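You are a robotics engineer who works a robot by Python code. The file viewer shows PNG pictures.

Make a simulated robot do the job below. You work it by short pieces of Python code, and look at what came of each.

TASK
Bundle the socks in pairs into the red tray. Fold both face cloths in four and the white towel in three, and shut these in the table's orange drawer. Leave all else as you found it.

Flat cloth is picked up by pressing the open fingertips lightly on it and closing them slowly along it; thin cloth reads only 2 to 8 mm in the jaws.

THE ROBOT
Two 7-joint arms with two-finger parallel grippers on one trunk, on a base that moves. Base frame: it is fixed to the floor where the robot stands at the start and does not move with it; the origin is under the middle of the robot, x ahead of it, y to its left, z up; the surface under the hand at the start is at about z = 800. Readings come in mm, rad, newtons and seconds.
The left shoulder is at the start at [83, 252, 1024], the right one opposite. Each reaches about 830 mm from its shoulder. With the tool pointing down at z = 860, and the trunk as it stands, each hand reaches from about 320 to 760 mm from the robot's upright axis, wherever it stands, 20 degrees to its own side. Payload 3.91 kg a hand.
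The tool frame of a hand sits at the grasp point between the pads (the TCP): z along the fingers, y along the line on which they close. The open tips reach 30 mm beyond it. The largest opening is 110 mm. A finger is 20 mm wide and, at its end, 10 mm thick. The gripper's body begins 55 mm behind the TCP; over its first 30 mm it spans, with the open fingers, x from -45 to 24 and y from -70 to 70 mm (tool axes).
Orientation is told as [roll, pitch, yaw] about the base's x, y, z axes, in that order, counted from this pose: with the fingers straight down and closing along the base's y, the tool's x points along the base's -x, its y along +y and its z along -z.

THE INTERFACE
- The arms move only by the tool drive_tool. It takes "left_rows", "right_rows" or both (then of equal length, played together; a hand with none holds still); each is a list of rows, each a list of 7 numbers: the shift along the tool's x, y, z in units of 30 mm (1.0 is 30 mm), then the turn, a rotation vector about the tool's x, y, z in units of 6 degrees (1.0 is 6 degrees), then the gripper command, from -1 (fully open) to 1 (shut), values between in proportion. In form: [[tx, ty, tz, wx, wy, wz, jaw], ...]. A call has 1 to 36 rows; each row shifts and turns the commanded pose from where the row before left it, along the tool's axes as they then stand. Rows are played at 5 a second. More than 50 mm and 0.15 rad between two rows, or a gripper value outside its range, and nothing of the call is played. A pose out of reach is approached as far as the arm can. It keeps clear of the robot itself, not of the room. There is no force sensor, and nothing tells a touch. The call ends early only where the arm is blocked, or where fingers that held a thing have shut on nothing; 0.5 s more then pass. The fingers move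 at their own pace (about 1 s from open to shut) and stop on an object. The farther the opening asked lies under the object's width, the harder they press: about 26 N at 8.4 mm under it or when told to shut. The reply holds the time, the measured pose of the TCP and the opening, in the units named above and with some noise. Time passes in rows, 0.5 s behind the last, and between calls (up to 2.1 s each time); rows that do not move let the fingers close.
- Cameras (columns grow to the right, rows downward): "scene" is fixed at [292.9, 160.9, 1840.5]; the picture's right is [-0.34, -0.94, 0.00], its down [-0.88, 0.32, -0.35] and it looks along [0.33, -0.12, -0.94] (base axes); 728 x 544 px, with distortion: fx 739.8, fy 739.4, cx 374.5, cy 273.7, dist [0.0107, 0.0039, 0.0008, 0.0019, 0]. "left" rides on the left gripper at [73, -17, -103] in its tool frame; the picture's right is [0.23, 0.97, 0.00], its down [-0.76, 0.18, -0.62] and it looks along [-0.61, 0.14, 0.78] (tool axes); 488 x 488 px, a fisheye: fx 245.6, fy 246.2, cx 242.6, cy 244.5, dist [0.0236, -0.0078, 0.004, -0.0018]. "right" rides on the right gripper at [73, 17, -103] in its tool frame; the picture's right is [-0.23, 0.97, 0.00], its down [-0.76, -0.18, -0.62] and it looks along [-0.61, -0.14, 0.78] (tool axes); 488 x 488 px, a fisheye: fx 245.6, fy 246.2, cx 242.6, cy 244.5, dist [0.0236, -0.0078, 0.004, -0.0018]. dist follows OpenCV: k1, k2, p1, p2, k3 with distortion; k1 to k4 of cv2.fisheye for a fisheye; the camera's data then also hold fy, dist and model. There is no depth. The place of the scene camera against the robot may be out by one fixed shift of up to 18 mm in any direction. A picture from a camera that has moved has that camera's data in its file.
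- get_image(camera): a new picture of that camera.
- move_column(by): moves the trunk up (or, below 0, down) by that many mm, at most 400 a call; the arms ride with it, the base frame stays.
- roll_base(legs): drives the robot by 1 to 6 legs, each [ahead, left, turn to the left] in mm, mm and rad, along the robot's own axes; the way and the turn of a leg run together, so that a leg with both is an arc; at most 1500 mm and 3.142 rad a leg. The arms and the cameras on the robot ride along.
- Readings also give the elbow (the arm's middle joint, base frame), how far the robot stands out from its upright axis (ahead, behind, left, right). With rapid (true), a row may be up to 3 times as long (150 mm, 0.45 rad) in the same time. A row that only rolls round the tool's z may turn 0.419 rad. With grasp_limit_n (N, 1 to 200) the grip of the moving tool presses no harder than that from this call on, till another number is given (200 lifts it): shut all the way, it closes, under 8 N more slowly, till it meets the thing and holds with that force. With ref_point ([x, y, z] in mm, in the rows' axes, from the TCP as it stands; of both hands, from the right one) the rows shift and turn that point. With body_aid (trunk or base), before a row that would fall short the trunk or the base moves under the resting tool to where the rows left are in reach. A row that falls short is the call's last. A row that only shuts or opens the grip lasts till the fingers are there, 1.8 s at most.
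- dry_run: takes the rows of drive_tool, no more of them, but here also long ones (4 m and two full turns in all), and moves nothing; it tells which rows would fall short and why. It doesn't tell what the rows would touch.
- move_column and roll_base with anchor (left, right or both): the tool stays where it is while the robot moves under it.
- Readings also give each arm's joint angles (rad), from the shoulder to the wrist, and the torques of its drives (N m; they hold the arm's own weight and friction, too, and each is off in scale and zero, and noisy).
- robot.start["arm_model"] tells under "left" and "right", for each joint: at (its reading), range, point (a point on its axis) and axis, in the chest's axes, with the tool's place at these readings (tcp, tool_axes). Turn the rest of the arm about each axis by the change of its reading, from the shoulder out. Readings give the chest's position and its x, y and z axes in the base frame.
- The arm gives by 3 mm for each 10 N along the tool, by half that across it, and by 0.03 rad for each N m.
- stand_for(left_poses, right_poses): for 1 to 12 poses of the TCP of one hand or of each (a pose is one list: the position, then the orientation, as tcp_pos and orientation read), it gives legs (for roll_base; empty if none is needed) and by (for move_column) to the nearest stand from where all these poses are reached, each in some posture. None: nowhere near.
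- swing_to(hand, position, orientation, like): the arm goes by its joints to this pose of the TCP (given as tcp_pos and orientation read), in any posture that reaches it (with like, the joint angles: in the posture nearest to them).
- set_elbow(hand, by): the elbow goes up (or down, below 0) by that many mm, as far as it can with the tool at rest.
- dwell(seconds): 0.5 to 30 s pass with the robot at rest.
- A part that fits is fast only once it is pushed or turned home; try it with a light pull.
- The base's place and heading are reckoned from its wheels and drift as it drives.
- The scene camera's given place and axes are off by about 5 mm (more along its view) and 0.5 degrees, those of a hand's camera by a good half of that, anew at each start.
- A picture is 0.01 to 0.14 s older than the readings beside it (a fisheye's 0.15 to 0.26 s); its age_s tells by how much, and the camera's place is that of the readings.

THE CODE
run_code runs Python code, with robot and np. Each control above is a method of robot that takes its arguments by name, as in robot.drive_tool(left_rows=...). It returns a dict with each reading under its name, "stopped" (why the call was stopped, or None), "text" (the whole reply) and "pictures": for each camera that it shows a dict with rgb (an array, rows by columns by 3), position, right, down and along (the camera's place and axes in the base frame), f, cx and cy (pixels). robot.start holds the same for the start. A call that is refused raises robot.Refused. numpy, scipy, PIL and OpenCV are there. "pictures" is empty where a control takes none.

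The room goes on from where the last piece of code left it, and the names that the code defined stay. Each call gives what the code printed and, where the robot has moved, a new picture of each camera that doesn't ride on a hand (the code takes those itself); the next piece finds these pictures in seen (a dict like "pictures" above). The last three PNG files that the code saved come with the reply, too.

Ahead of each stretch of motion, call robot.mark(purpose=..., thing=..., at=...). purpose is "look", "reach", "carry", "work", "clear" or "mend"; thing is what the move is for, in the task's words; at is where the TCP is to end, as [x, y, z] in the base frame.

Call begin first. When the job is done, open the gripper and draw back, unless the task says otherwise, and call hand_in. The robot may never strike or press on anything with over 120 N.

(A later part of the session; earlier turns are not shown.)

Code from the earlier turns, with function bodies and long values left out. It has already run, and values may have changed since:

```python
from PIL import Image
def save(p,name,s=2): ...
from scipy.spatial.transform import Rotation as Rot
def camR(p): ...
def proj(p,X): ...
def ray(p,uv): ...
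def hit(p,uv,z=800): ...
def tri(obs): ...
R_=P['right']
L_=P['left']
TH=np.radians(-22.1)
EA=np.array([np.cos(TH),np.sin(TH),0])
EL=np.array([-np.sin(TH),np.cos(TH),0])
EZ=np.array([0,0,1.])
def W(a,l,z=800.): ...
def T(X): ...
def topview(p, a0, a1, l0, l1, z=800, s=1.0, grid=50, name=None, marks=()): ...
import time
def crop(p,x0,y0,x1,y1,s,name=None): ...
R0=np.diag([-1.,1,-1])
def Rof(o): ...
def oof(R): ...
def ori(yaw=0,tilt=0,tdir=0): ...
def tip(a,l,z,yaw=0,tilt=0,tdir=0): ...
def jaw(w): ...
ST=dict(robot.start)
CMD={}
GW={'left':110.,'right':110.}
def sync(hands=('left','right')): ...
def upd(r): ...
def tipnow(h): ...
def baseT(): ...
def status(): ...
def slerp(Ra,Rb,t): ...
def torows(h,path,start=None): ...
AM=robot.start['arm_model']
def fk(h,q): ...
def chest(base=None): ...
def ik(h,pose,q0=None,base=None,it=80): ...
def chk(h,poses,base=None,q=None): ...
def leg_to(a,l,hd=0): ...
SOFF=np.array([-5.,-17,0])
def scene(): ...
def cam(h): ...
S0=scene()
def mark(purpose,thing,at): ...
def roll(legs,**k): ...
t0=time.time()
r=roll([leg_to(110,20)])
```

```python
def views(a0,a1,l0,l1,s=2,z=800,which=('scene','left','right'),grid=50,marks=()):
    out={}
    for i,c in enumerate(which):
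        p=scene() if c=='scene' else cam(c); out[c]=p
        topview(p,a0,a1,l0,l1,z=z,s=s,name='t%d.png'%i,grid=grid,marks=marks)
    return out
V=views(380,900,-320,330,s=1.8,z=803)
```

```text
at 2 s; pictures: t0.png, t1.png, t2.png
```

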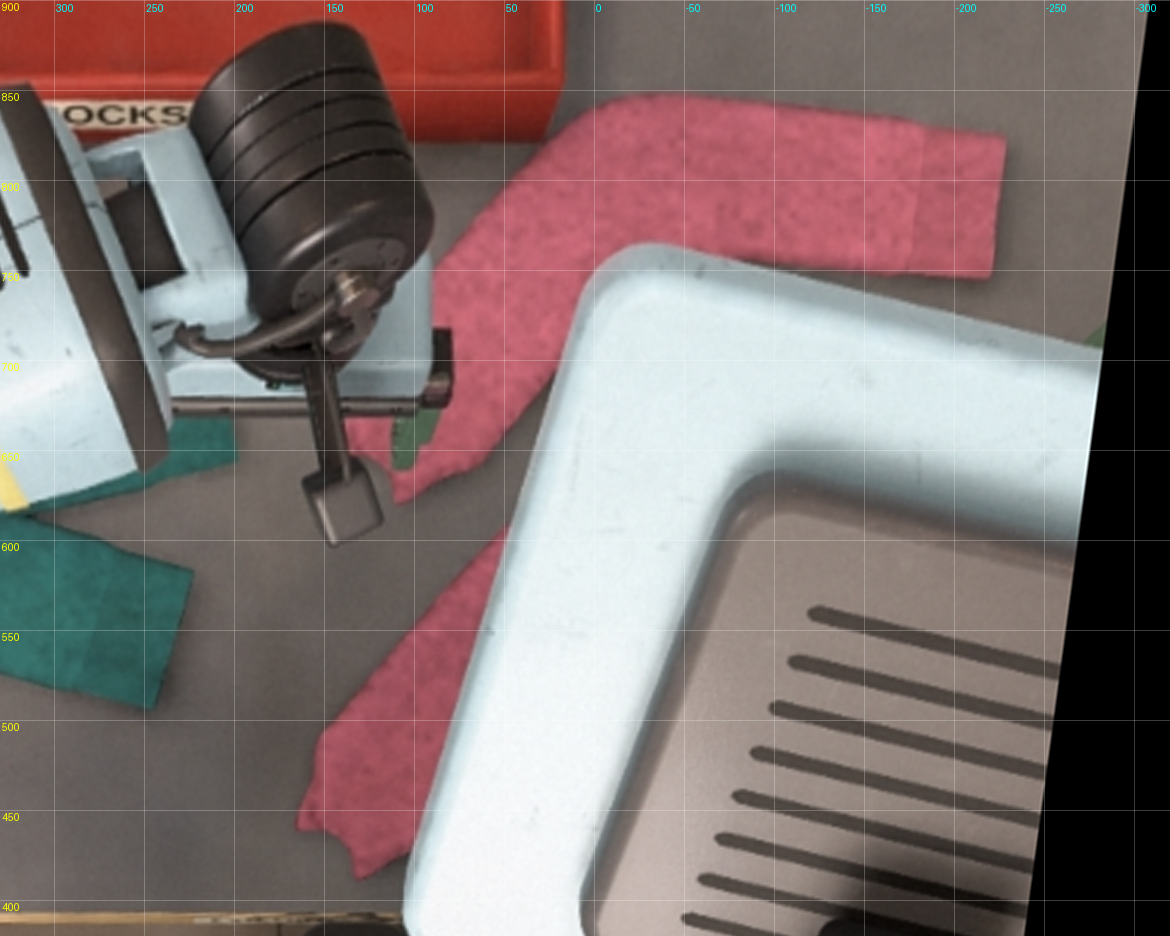

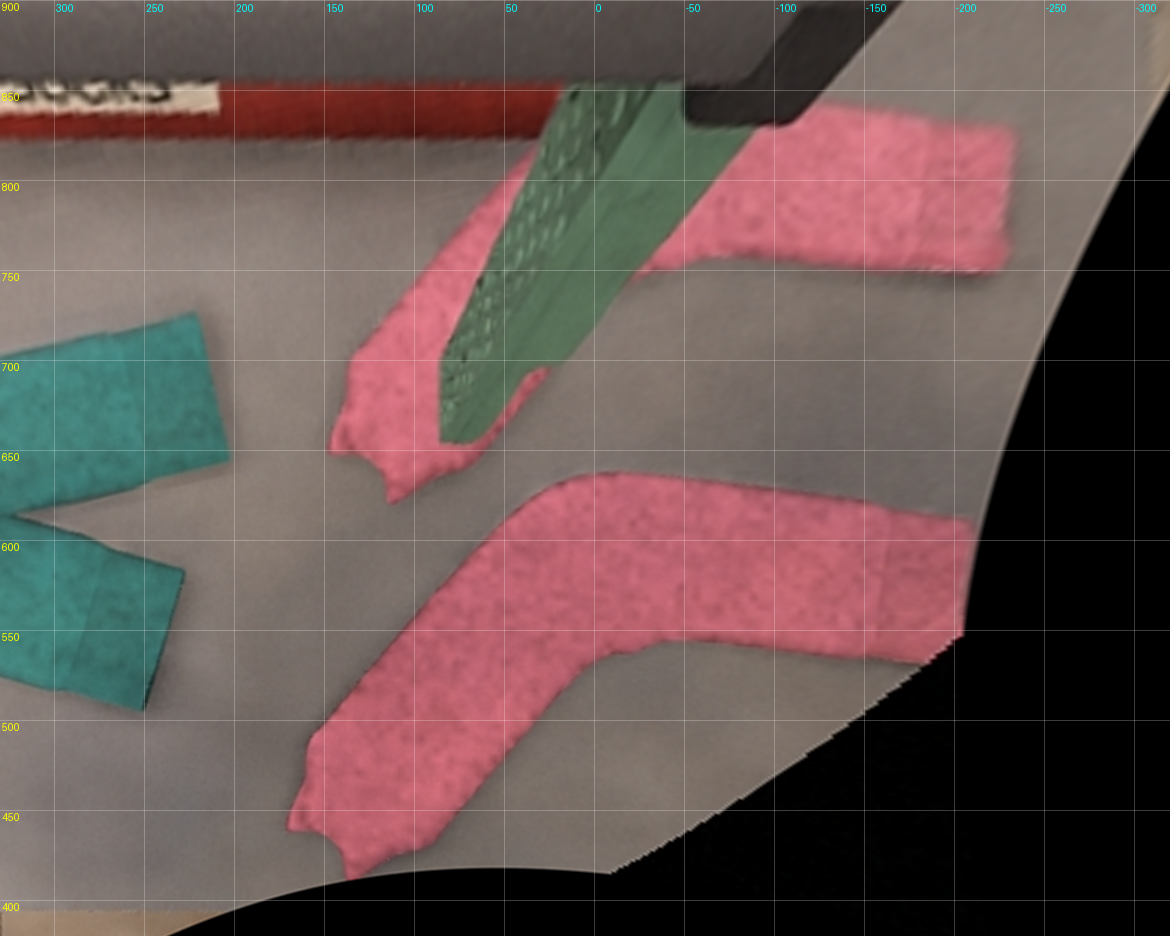

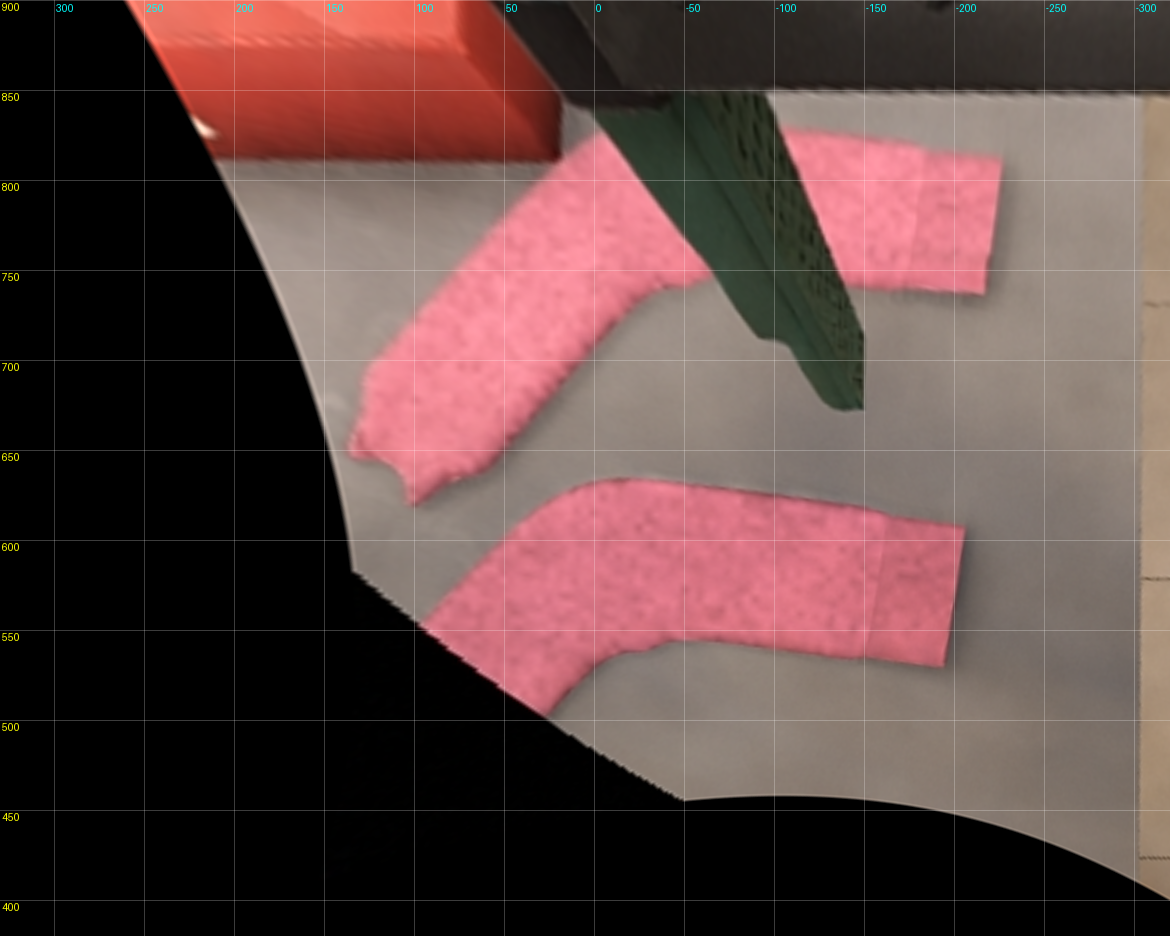

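```python
from scipy.interpolate import PchipInterpolator, CubicHermiteSpline
YAW={'left':0.,'right':0.}
def s2pose(s): return tip(s[0],s[1],s[2],s[3],np.hypot(s[4],s[5]),np.degrees(np.arctan2(s[5],s[4])))
def pose2s(ps,yref,w):
    p,R=ps; z=R[:,2]; t=T(p+30*z); zt=T(z)
    tilt=np.degrees(np.arccos(np.clip(-zt[2],-1,1))); td=np.degrees(np.arctan2(zt[1],zt[0]))
    Rn=ori(0,tilt,td); M=Rn.T@R; yaw=-np.degrees(np.arctan2(M[1,0],M[0,0]))
    yaw+=360*np.round((yref-yaw)/360)
    return np.array([t[0],t[1],t[2],yaw,tilt*np.cos(np.radians(td)),tilt*np.sin(np.radians(td)),w])
def cur(h): return pose2s(CMD[h],YAW[h],GW[h])
def wp(a=None,l=None,z=None,yaw=None,tilt=None,tdir=0,w=None):
    return [a,l,z,yaw,None if tilt is None else tilt*np.cos(np.radians(tdir)),None if tilt is None else tilt*np.sin(np.radians(tdir)),w]
def plan(left=None,right=None,v=40,wv=7.,jv=25,ns=None):
    """waypoints (None entries keep the value); v mm/row, wv deg/row, jv mm of opening/row: scalars or per segment"""
    K={}
    for h,L in(('left',left),('right',right)):
        if L is None: continue
        k=[cur(h)]
        for x in L: k.append(np.array([k[-1][i] if x[i] is None else x[i] for i in range(7)],float))
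        K[h]=np.array(k)
    m=len(next(iter(K.values())))-1
    vs=np.broadcast_to(v,m); ws=np.broadcast_to(wv,m); js=np.broadcast_to(jv,m)
    dur=np.zeros(m)
    for h,k in K.items():
        for i in range(m):
            a,b=s2pose(k[i]),s2pose(k[i+1])
            ang=max(np.degrees(Rot.from_matrix(a[1].T@b[1]).magnitude()),abs(k[i+1][3]-k[i][3]))
            dur[i]=max(dur[i],np.linalg.norm(a[0]-b[0])/vs[i],ang/ws[i],abs(k[i+1][6]-k[i][6])/js[i],1.)
    if ns is not None: dur=np.array([d if n is None else n for d,n in zip(dur,ns)],float)
    for sc in np.arange(1,3,.04):
        N=int(np.ceil(dur.sum()*sc-1e-6)); tk=np.r_[0,np.cumsum(dur)]/dur.sum()*N; out={}; ok=True
        for h,k in K.items():
            if m>1:
                d=PchipInterpolator(tk,k).derivative()(tk)
            else: d=np.zeros_like(k)
            d[0]=(k[1]-k[0])/(tk[1]-tk[0])*.7; d[-1]=(k[-1]-k[-2])/(tk[-1]-tk[-2])*.6
            ss=CubicHermiteSpline(tk,k,d)(np.arange(1,N+1))
            path=[s2pose(s)+(s[6],) for s in ss]; rows=np.array(torows(h,path))
            if np.linalg.norm(rows[:,:3],axis=1).max()*30>49 or np.radians(np.linalg.norm(rows[:,3:6],axis=1).max()*6)>.148: ok=False
            out[h]=dict(ss=ss,path=path,rows=rows.tolist())
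        if ok: return out
    raise Exception('no plan')
def dry(pl):
    n=len(next(iter(pl.values()))['rows'])
    if n>36:
        idx=np.unique(np.round(np.linspace(0,n-1,36)).astype(int))
        kw={h+'_rows':torows(h,[d['path'][i] for i in idx]) for h,d in pl.items()}
    else: kw={h+'_rows':d['rows'] for h,d in pl.items()}
    r=robot.dry_run(**kw); print('dry',n,'rows:',r['text']); return r
def play(pl,quiet=False,**k):
    n=len(next(iter(pl.values()))['rows']); nc=int(np.ceil(n/36)); cuts=np.round(np.linspace(0,n,nc+1)).astype(int)
    for i0,i1 in zip(cuts[:-1],cuts[1:]):
        r=robot.drive_tool(**{h+'_rows':d['rows'][i0:i1] for h,d in pl.items()},**k); upd(r)
        for h,d in pl.items():
            CMD[h]=d['path'][i1-1][:2]; GW[h]=d['ss'][i1-1][6]; YAW[h]=d['ss'][i1-1][3]
        if r['stopped']:
            print('STOPPED',r['text']); status(); sync(list(pl)); raise Exception('stopped: '+str(r['stopped']))
    extra=[l for l in r['text'].split('\n') if l.split(':')[0] not in ST]
    if extra: print(extra)
    if not quiet: status()
    return r
def go(left=None,right=None,quiet=False,kw={},**k): return play(plan(left,right,**k),quiet,**kw)
def tq():
    for h in('left','right'): print(' ',h,'torque',ST[h+'_joint torques'])
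pl=plan(left=[wp(650,85,870,-38,0,0,45),wp(656,68,815,-42,0,0,40)],right=[wp(750,-203,870,78,0,0,45),wp(758,-201,815,85,0,0,40)],v=[40,22])
dry(pl)
```

```text
dry 14 rows: every row is in reach
at 2 s; pictures: scene
```

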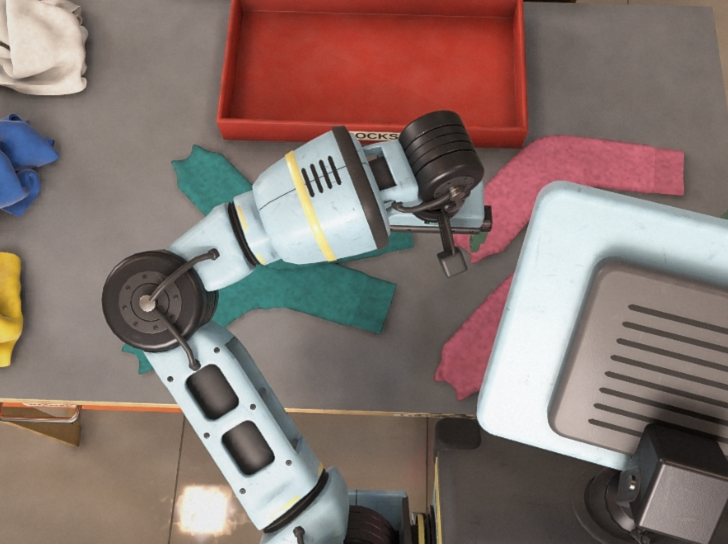

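```python
mark('reach','far pink sock',pl['right']['path'][-1][0])
t0=time.time(); play(pl); print(time.time()-t0); tq()
def hands(name='h.png',s=1.6,box=None):
    ps=[cam('left'),cam('right')]
    ims=[crop(p,*(box or (0,0,488,400)),s) for p in ps]
    im=Image.new('RGB',(ims[0].width*2,ims[0].height)); im.paste(ims[0],(0,0)); im.paste(ims[1],(ims[0].width,0)); im.save(name); return ps
HL,HR=hands()
topview(HL,560,760,-30,170,z=803,s=3.5,name='t0.png',grid=25,marks=[tipnow('left')])
topview(HR,660,860,-300,-100,z=803,s=3.5,name='t1.png',grid=25,marks=[tipnow('right')]);
```

```text
t 5.1 stopped: None base [108.3  19.1   0.3] chest z 1034.6
  left tip [656.2  68.1 815.4] err [ 0.2 -0.   0.4] 0.3deg open 41.0 q [2.28, 0.29, -1.68, 1.5, -1.46, 1.5, -2.68]
  right tip [ 758.  -201.5  815.5] err [ 0.  -0.5  0.5] 0.2deg open 40.2 q [2.26, 0.5, -1.69, 1.16, 1.67, -1.53, -0.83]
2.581139326095581
  left torque [16.33, 1.98, 6.83, -2.52, -0.1, 0.05, -0.03]
  right torque [21.1, -0.46, 8.0, -0.23, -0.11, -0.02, -0.1]
at 5 s; pictures: scene, h.png, t0.png, t1.png
```

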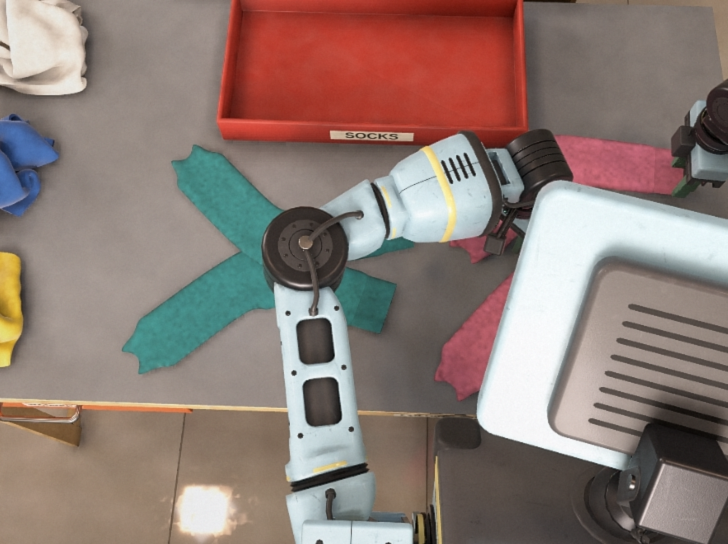

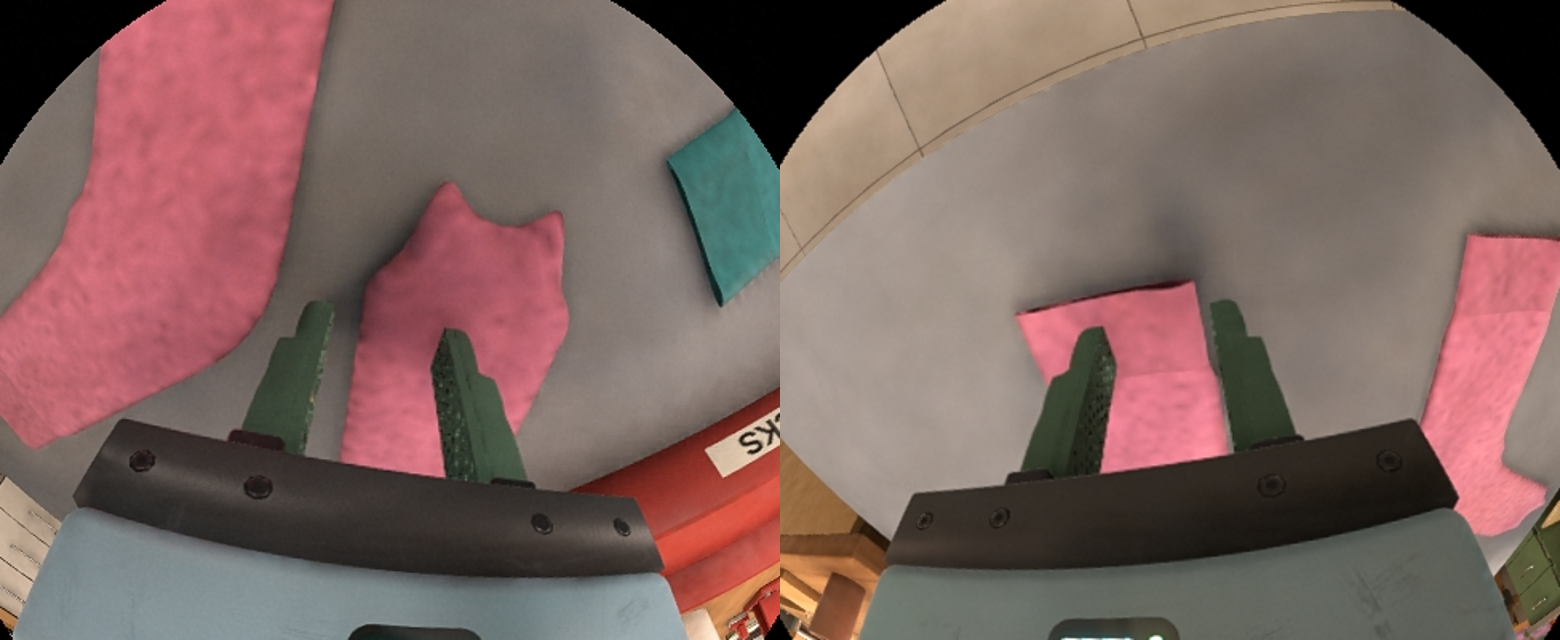

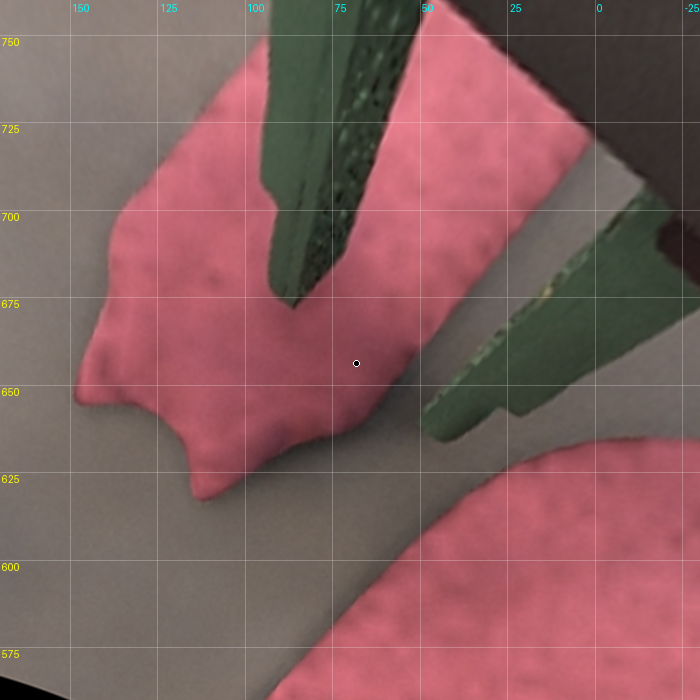

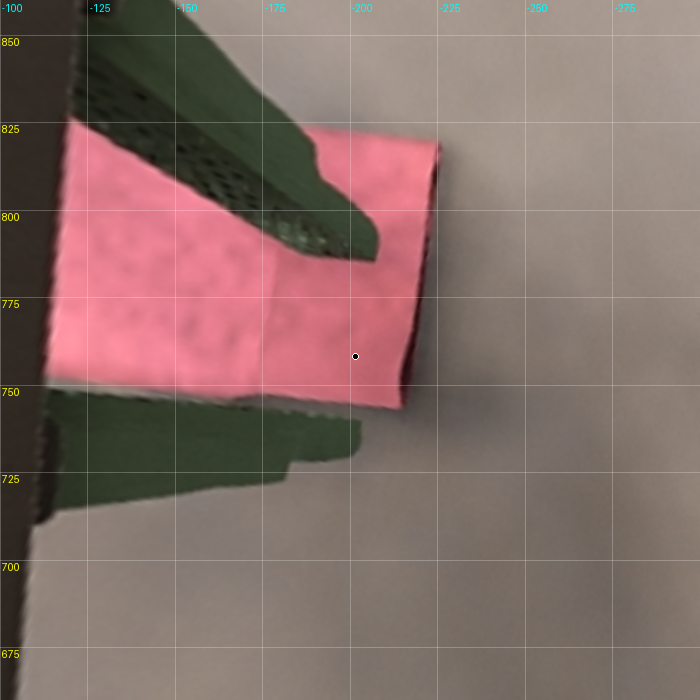

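```python
def tau(): return {h:np.array(ST[h+'_joint torques']) for h in('left','right')}
def force(h,t0):
    c,C=chest(); p,R,pts,axs=fk(h,ST[h+'_joint angles']); p=p+30*R[:,2]
    J=np.cross(axs,p-pts)/1000
    F=-np.linalg.lstsq(J,np.array(ST[h+'_joint torques'])-t0[h],rcond=None)[0]
    return T(C@F)
t0_=tau()
go(left=[wp(z=800)],right=[wp(758,-199,z=800)],v=6); tq()
print(force('left',t0_),force('right',t0_))
HL,HR=hands(s=3,box=(120,120,380,330))
```

```text
t 6.0 stopped: None base [108.2  19.1   0.3] chest z 1035.6
  left tip [656.1  68.5 805.8] err [-0.1  0.3  5.8] 0.5deg open 40.8 q [2.28, 0.29, -1.72, 1.51, -1.47, 1.47, -2.67]
  right tip [ 757.4 -199.4  801. ] err [-0.6 -0.4  1. ] 0.2deg open 40.2 q [2.23, 0.5, -1.7, 1.17, 1.66, -1.5, -0.82]
  left torque [12.93, 0.77, 4.08, -2.37, -0.17, -0.24, -0.07]
  right torque [21.68, -0.67, 7.92, -0.42, 0.0, -0.1, -0.01]
[-1.   1.9  8.5] [-0.  -0.  -0.7]
at 6 s; pictures: scene, h.png
```

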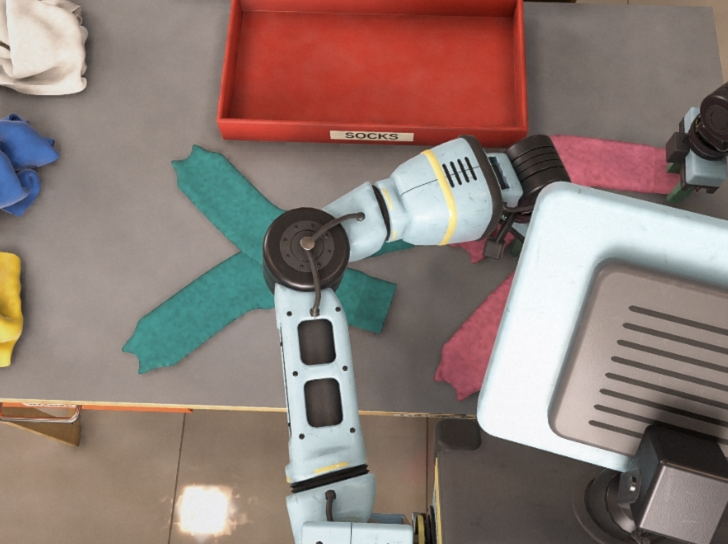

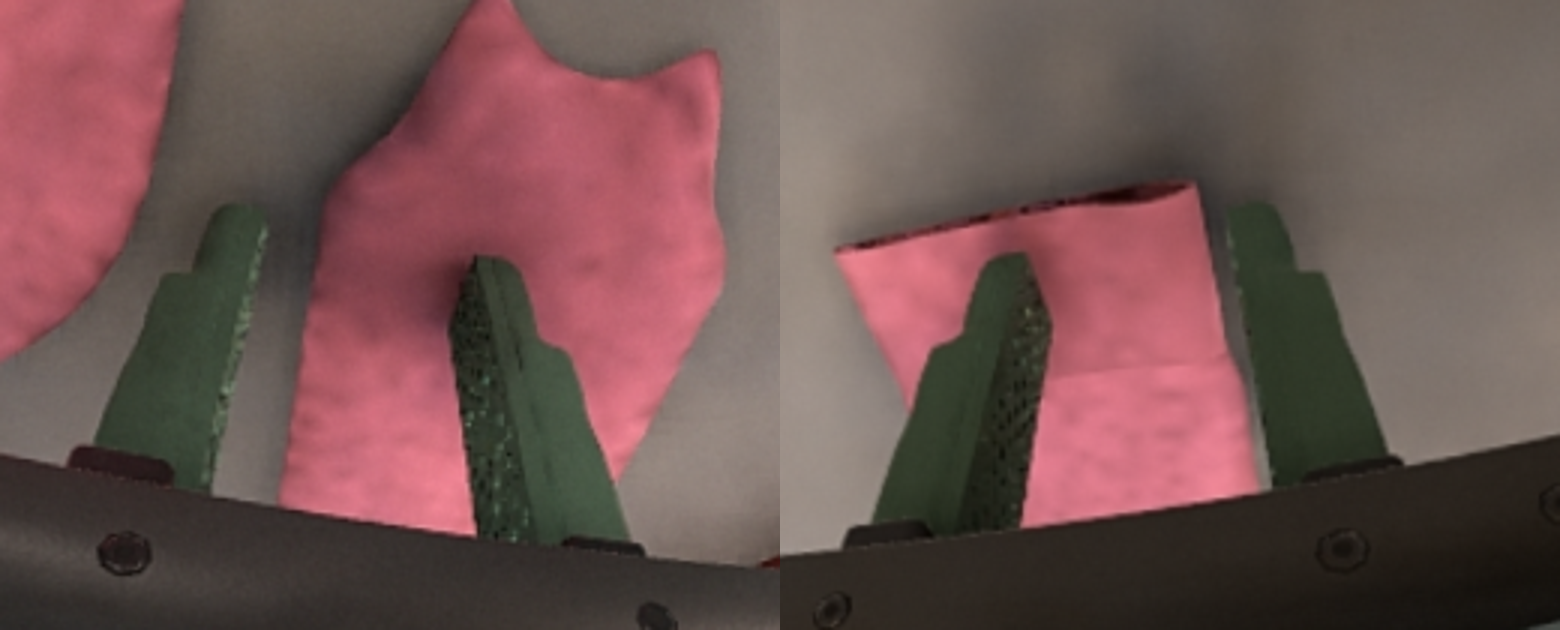

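```python
go(left=[wp(z=802)],right=[wp(z=794)],v=6)
print(force('left',t0_),force('right',t0_))
if tipnow('right')[2]-794>2:
    go(left=[wp(w=0)],right=[wp(w=0)],jv=7)
    print(force('left',t0_),force('right',t0_))
HL,HR=hands(s=3,box=(120,120,380,330))
```

```text
t 6.6 stopped: None base [108.2  19.    0.3] chest z 1035.5
  left tip [656.   68.4 805.9] err [-0.2  0.2  3.9] 0.5deg open 41.0 q [2.28, 0.29, -1.72, 1.51, -1.47, 1.47, -2.67]
  right tip [ 757.3 -199.4  797.2] err [-0.8 -0.5  3.2] 0.3deg open 40.2 q [2.23, 0.5, -1.7, 1.17, 1.65, -1.49, -0.82]
[-0.3  0.4  5. ] [2.  0.5 3.2]
t 13.1 stopped: None base [108.3  19.1   0.3] chest z 1035.5
  left tip [657.   69.1 806.1] err [0.8 0.9 4.1] 0.6deg open 5.1 q [2.28, 0.29, -1.71, 1.5, -1.47, 1.47, -2.67]
  right tip [ 758.2 -198.7  797.4] err [-0.   0.3  3.4] 0.5deg open 3.0 q [2.22, 0.5, -1.69, 1.17, 1.65, -1.49, -0.82]
[1.8 2.3 6.6] [1.7 0.7 4. ]
at 13 s; pictures: scene, h.png
```

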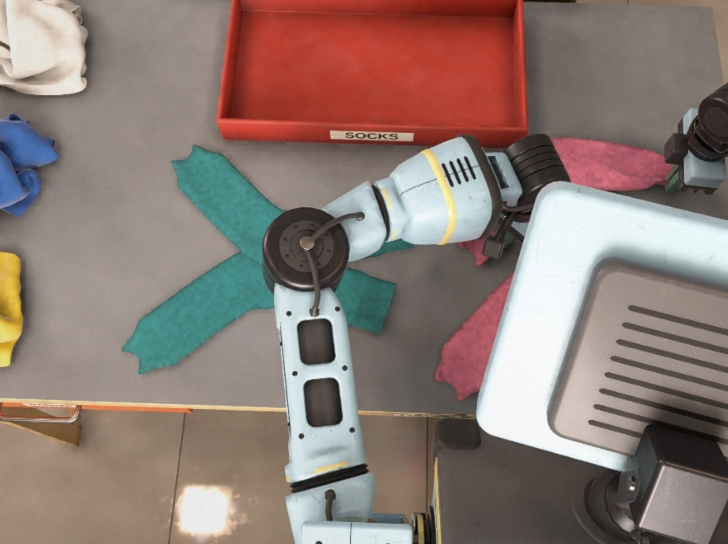

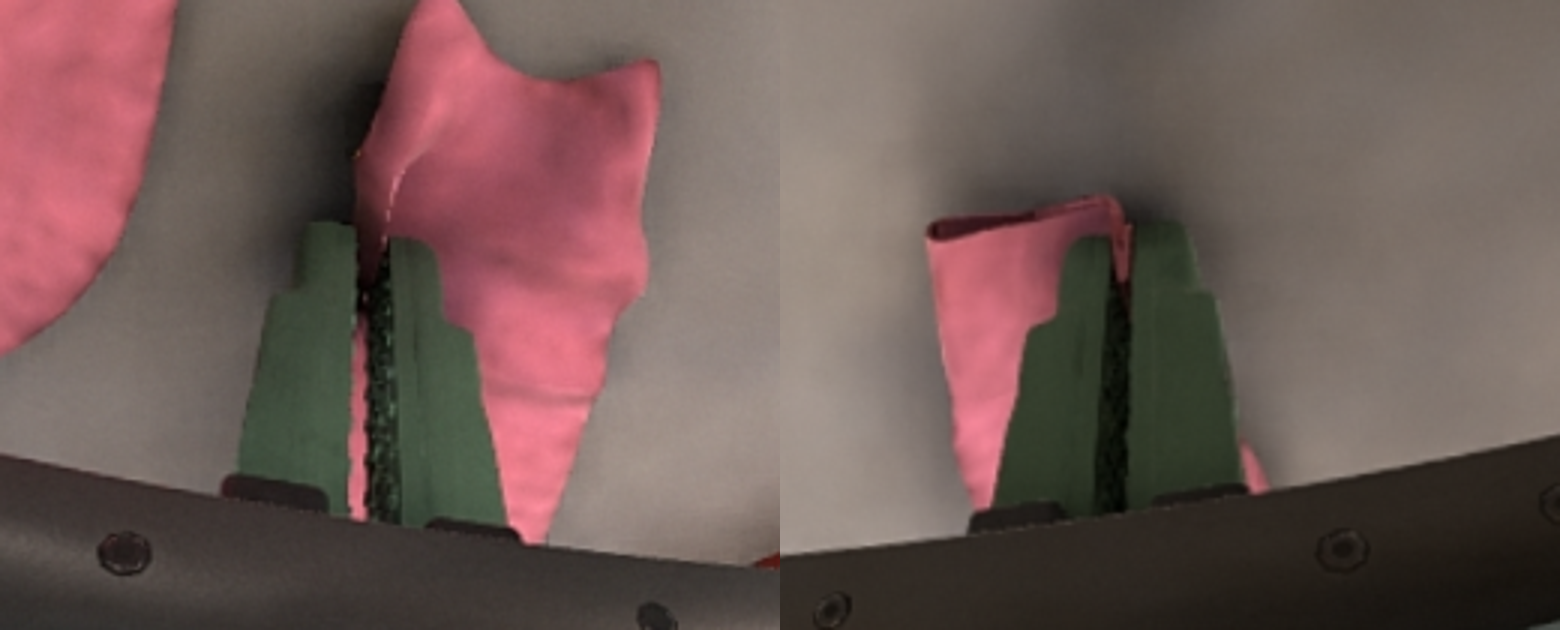

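```python
ZT={'left':803.,'right':794.}
pl=plan(left=[wp(645,82,880),wp(565,148,945,-35)],right=[wp(748,-192,871),wp(674,-134,936,80)],v=28)
mark('carry','far pink sock onto its mate',W(566,-177,835))
play(pl)
HL,HR=hands()
```

```text
t 15.2 stopped: None base [108.2  19.1   0.3] chest z 1035.6
  left tip [564.6 148.4 945.3] err [-0.5  0.4  0.3] 0.2deg open 2.4 q [2.52, 0.6, -1.56, 1.92, -1.23, 1.67, -2.42]
  right tip [ 673.7 -133.8  936.6] err [-0.4  0.2  0.6] 0.1deg open 3.0 q [2.48, 0.53, -1.63, 1.5, 1.83, -1.68, -0.41]
at 16 s; pictures: scene, h.png
```

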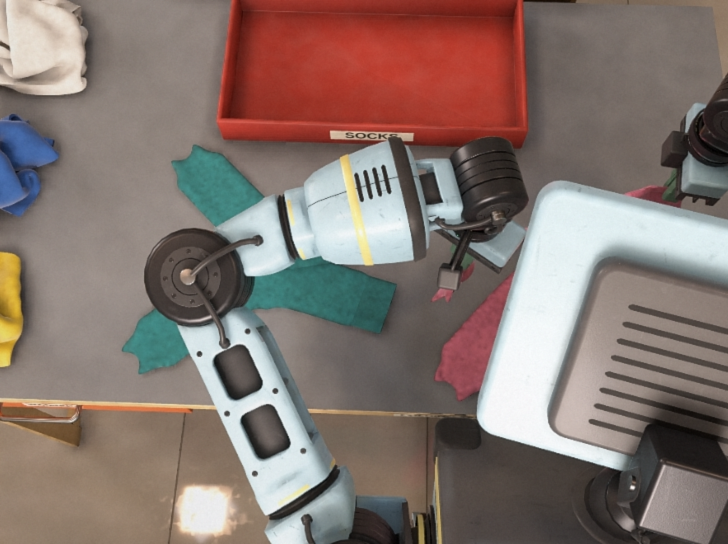

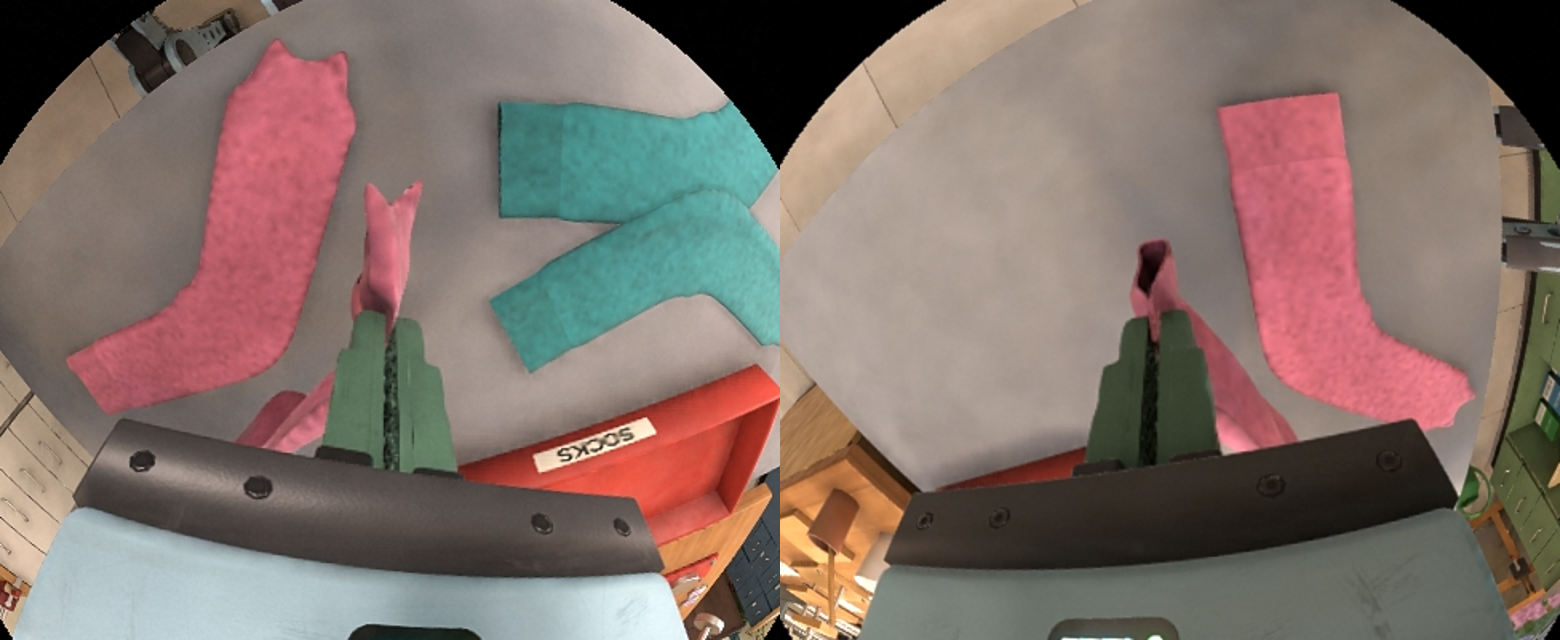

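```python
for uv in [(295/1.6,392/1.6),(272/1.6,395/1.6),(240/1.6,440/1.6)]:
    print([T(hit(HL,uv,z))[0] for z in (806,820,840,860,880)])
crop(HL,100,180,280,300,6,'t0.png'); crop(HR,200,130,380,300,5,'t1.png');
```

```text
[array([665.2,  16.8, 806. ]), array([656.3,  25. , 820. ]), array([643.7,  36.7, 840. ]), array([631.1,  48.4, 860. ]), array([618.5,  60.1, 880. ])]
[array([660. ,  -5.3, 806. ]), array([651.4,   4. , 820. ]), array([639.2,  17.3, 840. ]), array([627. ,  30.6, 860. ]), array([614.8,  44. , 880. ])]
[array([698.2, -71.8, 806. ]), array([687.7, -59.1, 820. ]), array([672.6, -40.9, 840. ]), array([657.6, -22.7, 860. ]), array([642.6,  -4.5, 880. ])]
at 16 s; pictures: t0.png, t1.png
```

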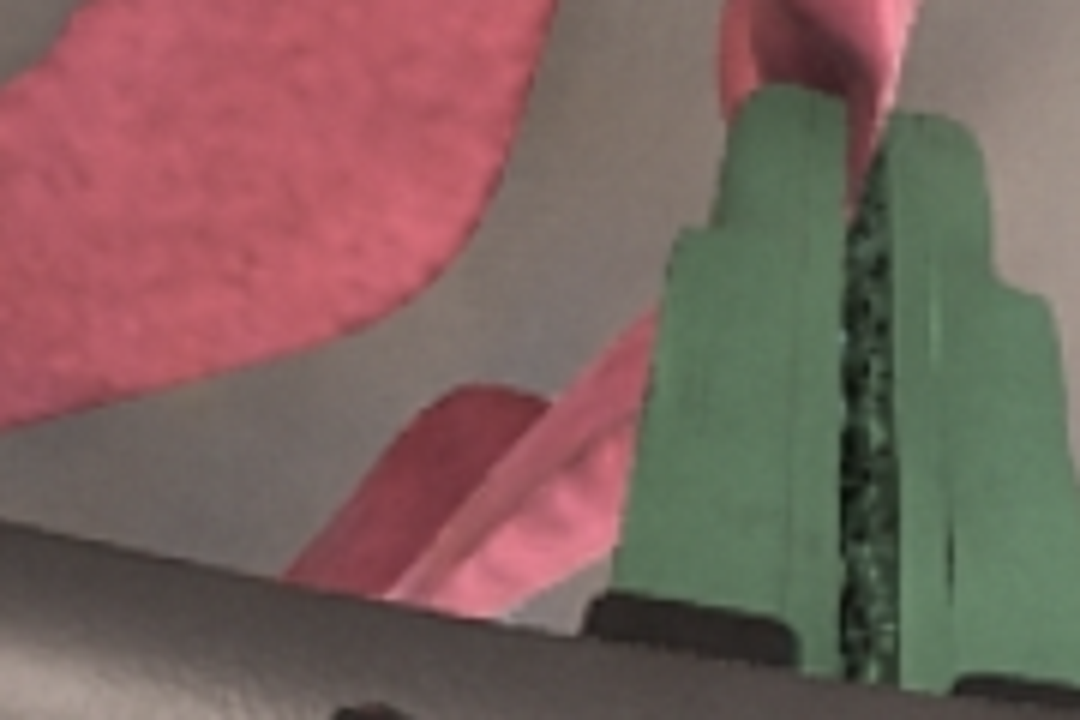

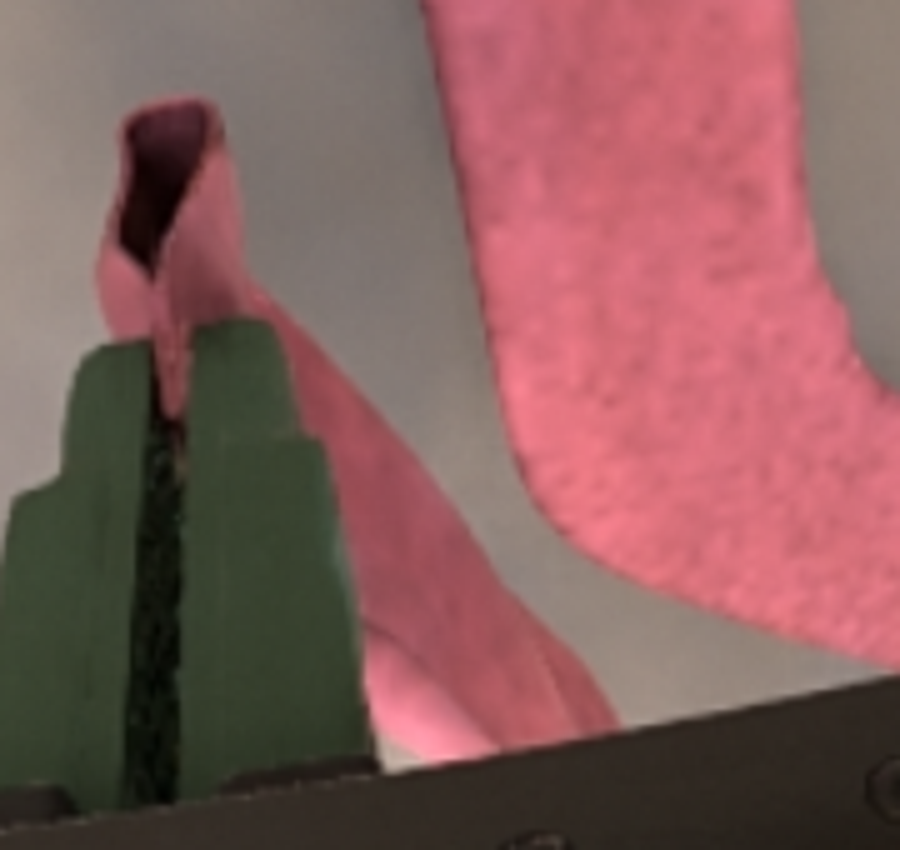

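```python
pl=plan(left=[wp(522,131,895,-38,8,48),wp(456,106,816,-42,22,48)],right=[wp(630,-151,886,82,8,-5),wp(564,-176,807,85,22,-5)],v=22)
r=dry(pl)
if 'every row' in r['text']:
    play(pl)
    HL,HR=hands()
```

```text
dry 9 rows: every row is in reach
t 18.7 stopped: None base [108.2  19.1   0.3] chest z 1036.3
  left tip [455.9 106.4 816.3] err [-0.1  0.3  0.3] 0.2deg open 2.4 q [2.45, 0.22, -1.8, 2.32, -1.57, 1.64, -1.8]
  right tip [ 563.3 -175.6  807.7] err [-0.6  0.3  0.7] 0.2deg open 3.0 q [2.33, 0.89, -1.8, 2.37, 1.19, -1.43, 0.04]
at 19 s; pictures: scene, h.png
```

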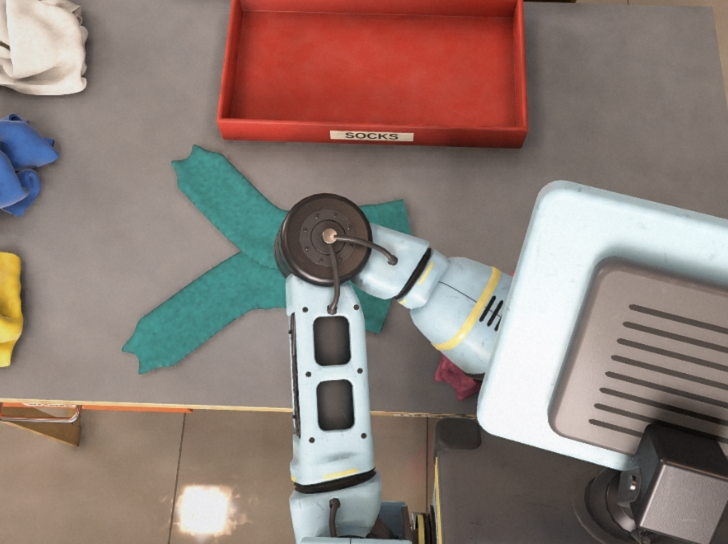

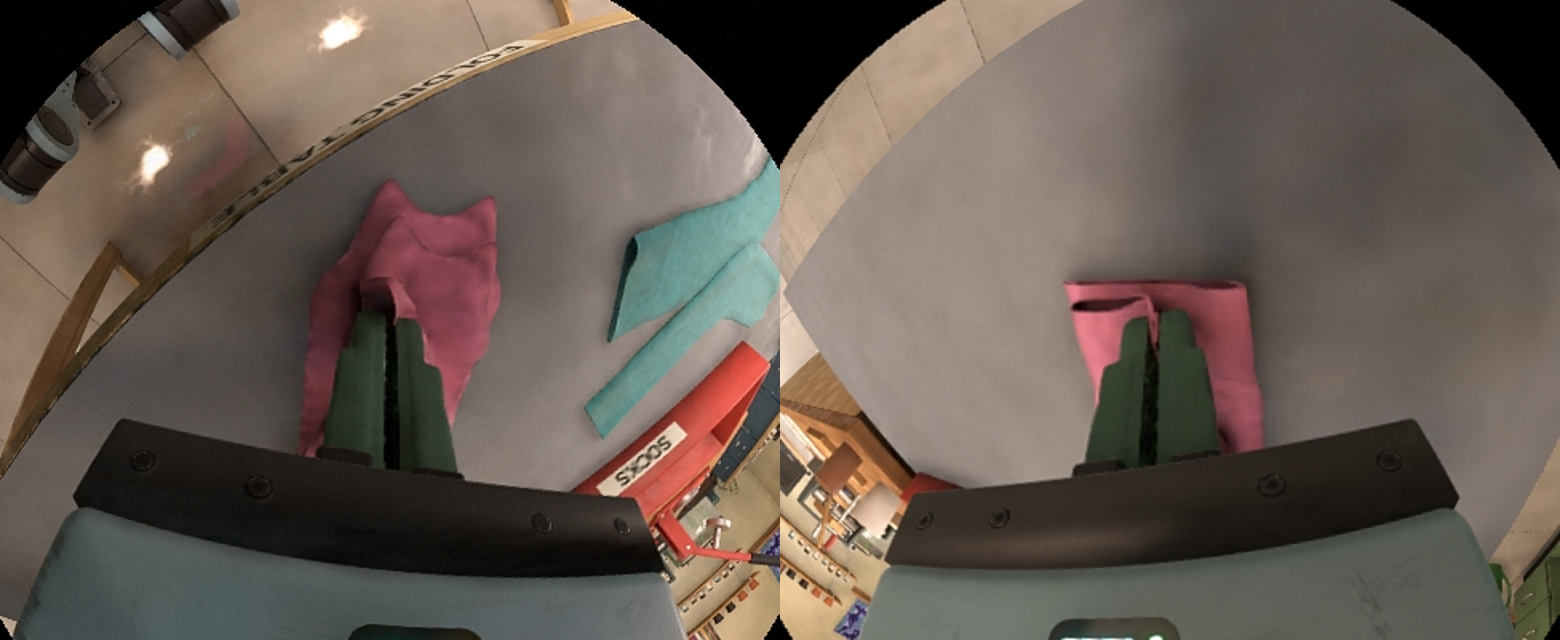

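```python
pl=plan(left=[wp(449,98,821,w=24),wp(450,120,880,-35,10,48,w=40),wp(560,340,970,0,0,w=40)],
        right=[wp(554,-175,812,w=24),wp(540,-150,880,78,8,-5,w=45),wp(462,118,880,48,0,w=60)],v=[8,30,42],jv=12)
r=dry(pl)
if 'every row' in r['text']:
    mark('reach','toes of the pink socks',W(455,126,830))
    play(pl)
    HL,HR=hands()
    topview(HL,380,700,-250,230,z=806,s=2,name='t0.png')
    topview(HR,380,700,-250,230,z=797,s=2,name='t1.png',marks=[tipnow('right')])
```

```text
dry 12 rows: every row is in reach
t 21.8 stopped: None base [108.2  19.    0.3] chest z 1035.0
  left tip [560.1 340.4 970.4] err [0.1 0.4 0.4] 0.2deg open 40.5 q [2.57, 1.09, -1.54, 1.95, -1.25, 1.85, -2.23]
  right tip [462.4 118.1 880.6] err [0.3 0.1 0.6] 0.3deg open 60.2 q [2.49, -0.04, -1.61, 1.79, 1.87, -1.46, 0.98]
at 22 s; pictures: scene, h.png, t0.png, t1.png
```

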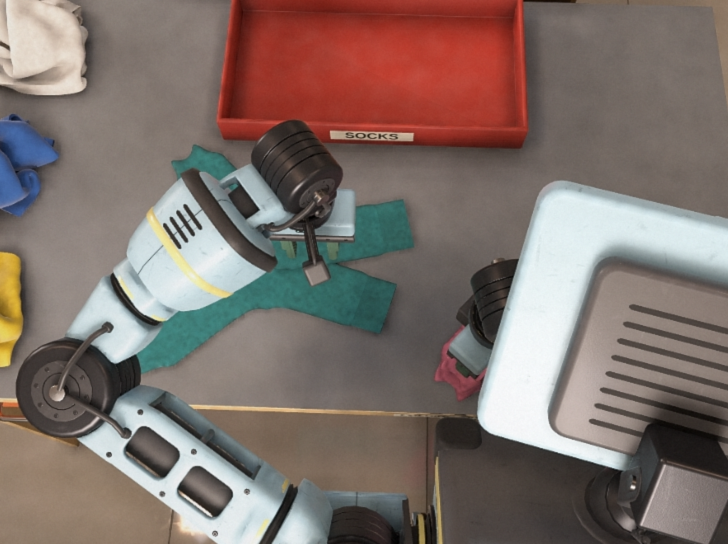

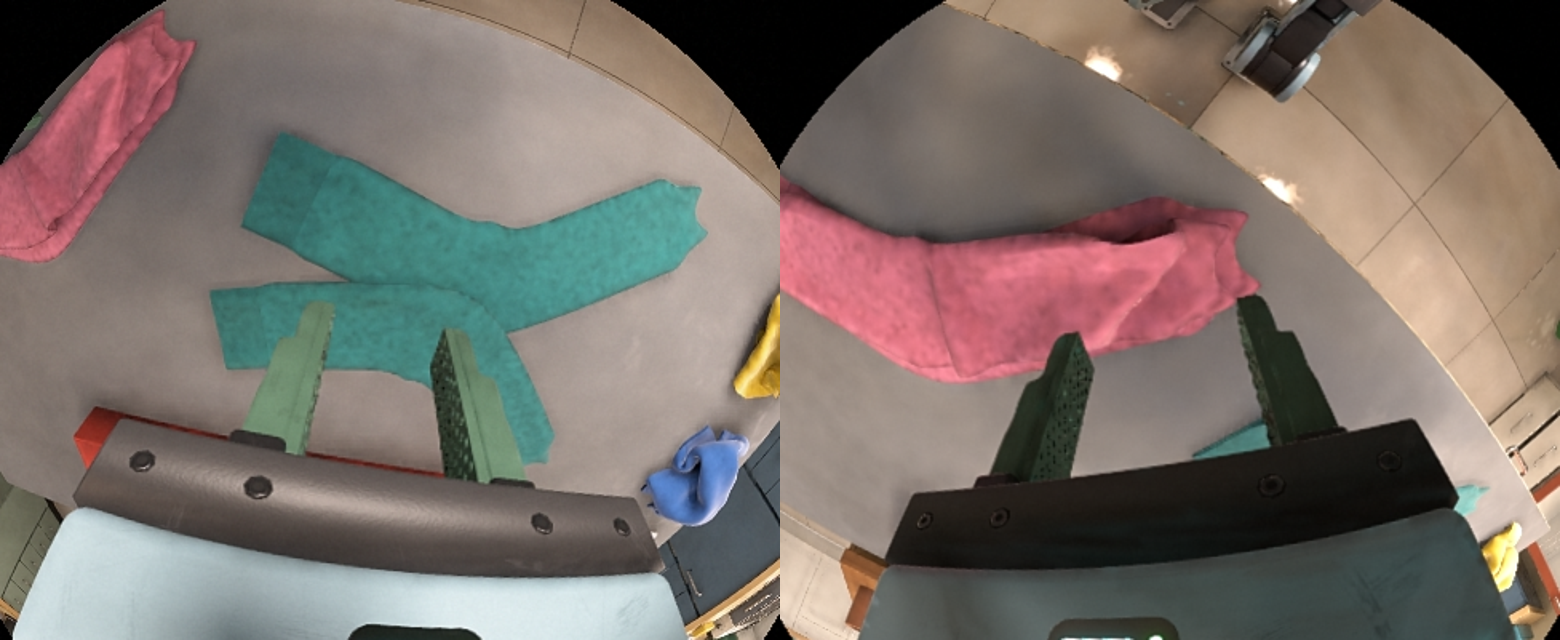

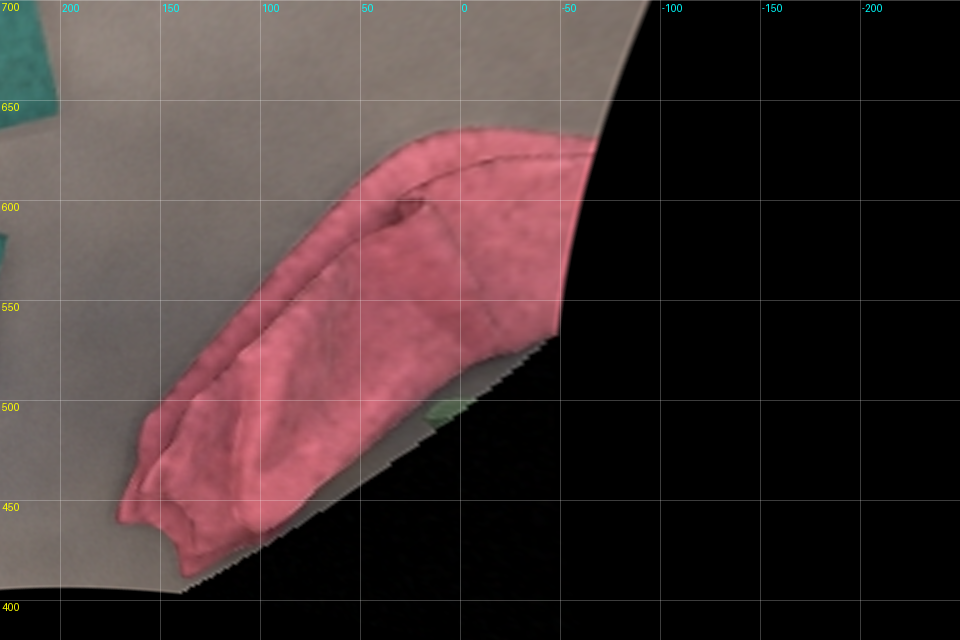

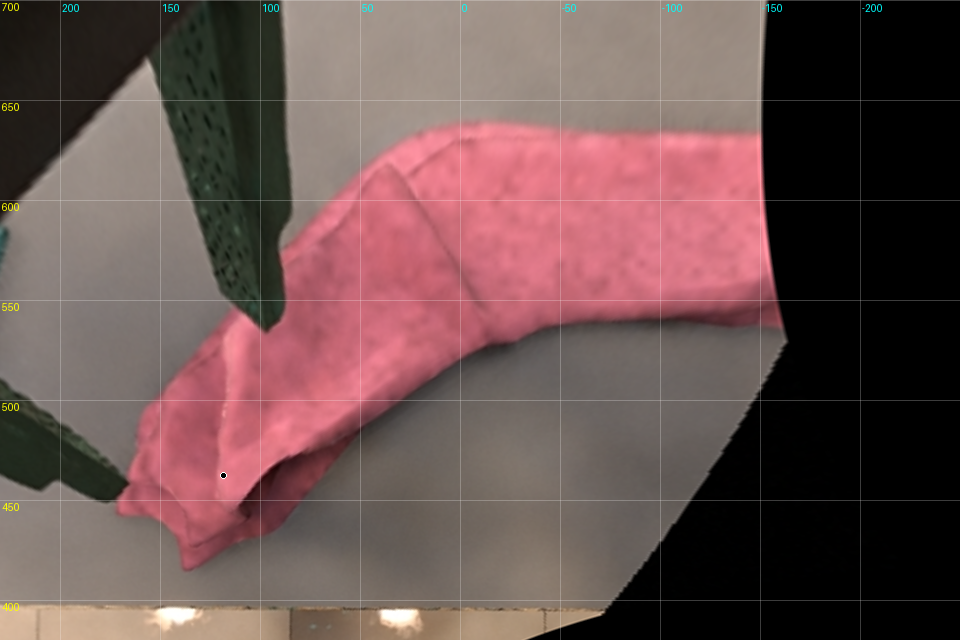

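```python
def ez(h): return tipnow(h)[2]-cur(h)[2]
def settle(hs,want=3.0,step=4,maxn=4):
    """lower the hands that do not touch yet"""
    for i in range(maxn):
        need=[h for h in hs if ez(h)<want-1.0]
        if not need: break
        go(**{h:[wp(z=cur(h)[2]-(step if ez(h)<1.3 else 2))] for h in need},v=6,quiet=True)
    print('contact',{h:(round(tipnow(h)[2],1),round(ez(h),1)) for h in hs})
def pinch(hs,want=3.5,dz=0,jv=9,shift={}):
    kw={}
    for h in hs:
        c=cur(h); s=shift.get(h,(0,0))
        kw[h]=[wp(c[0]+s[0],c[1]+s[1],z=tipnow(h)[2]-want-dz,w=0)]
    pl=plan(**kw,jv=jv)
    for h in hs:
        pl[h]['rows']+= [[0,0,0,0,0,0,1.0]]; pl[h]['path'].append(pl[h]['path'][-1]); pl[h]['ss']=np.vstack([pl[h]['ss'],pl[h]['ss'][-1]])
    play(pl)
go(right=[wp(456,130,822,48,7,-42,64),wp(z=797)],v=[25,10],quiet=True)
settle(['right'])
pinch(['right'],dz=3)
HL,HR=hands()
```

```text
contact {'right': (np.float64(802.1), np.float64(5.1))}
t 31.2 stopped: None base [108.2  19.1   0.3] chest z 1034.5
  left tip [559.5 340.1 970.3] err [-0.5  0.1  0.3] 0.1deg open 40.5 q [2.6, 1.09, -1.57, 1.95, -1.24, 1.84, -2.23]
  right tip [457.5 129.  800. ] err [ 1.3 -1.   4.4] 0.6deg open 7.8 q [2.39, -0.17, -1.74, 1.78, 1.67, -1.44, 1.09]
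at 31 s; pictures: scene, h.png
```

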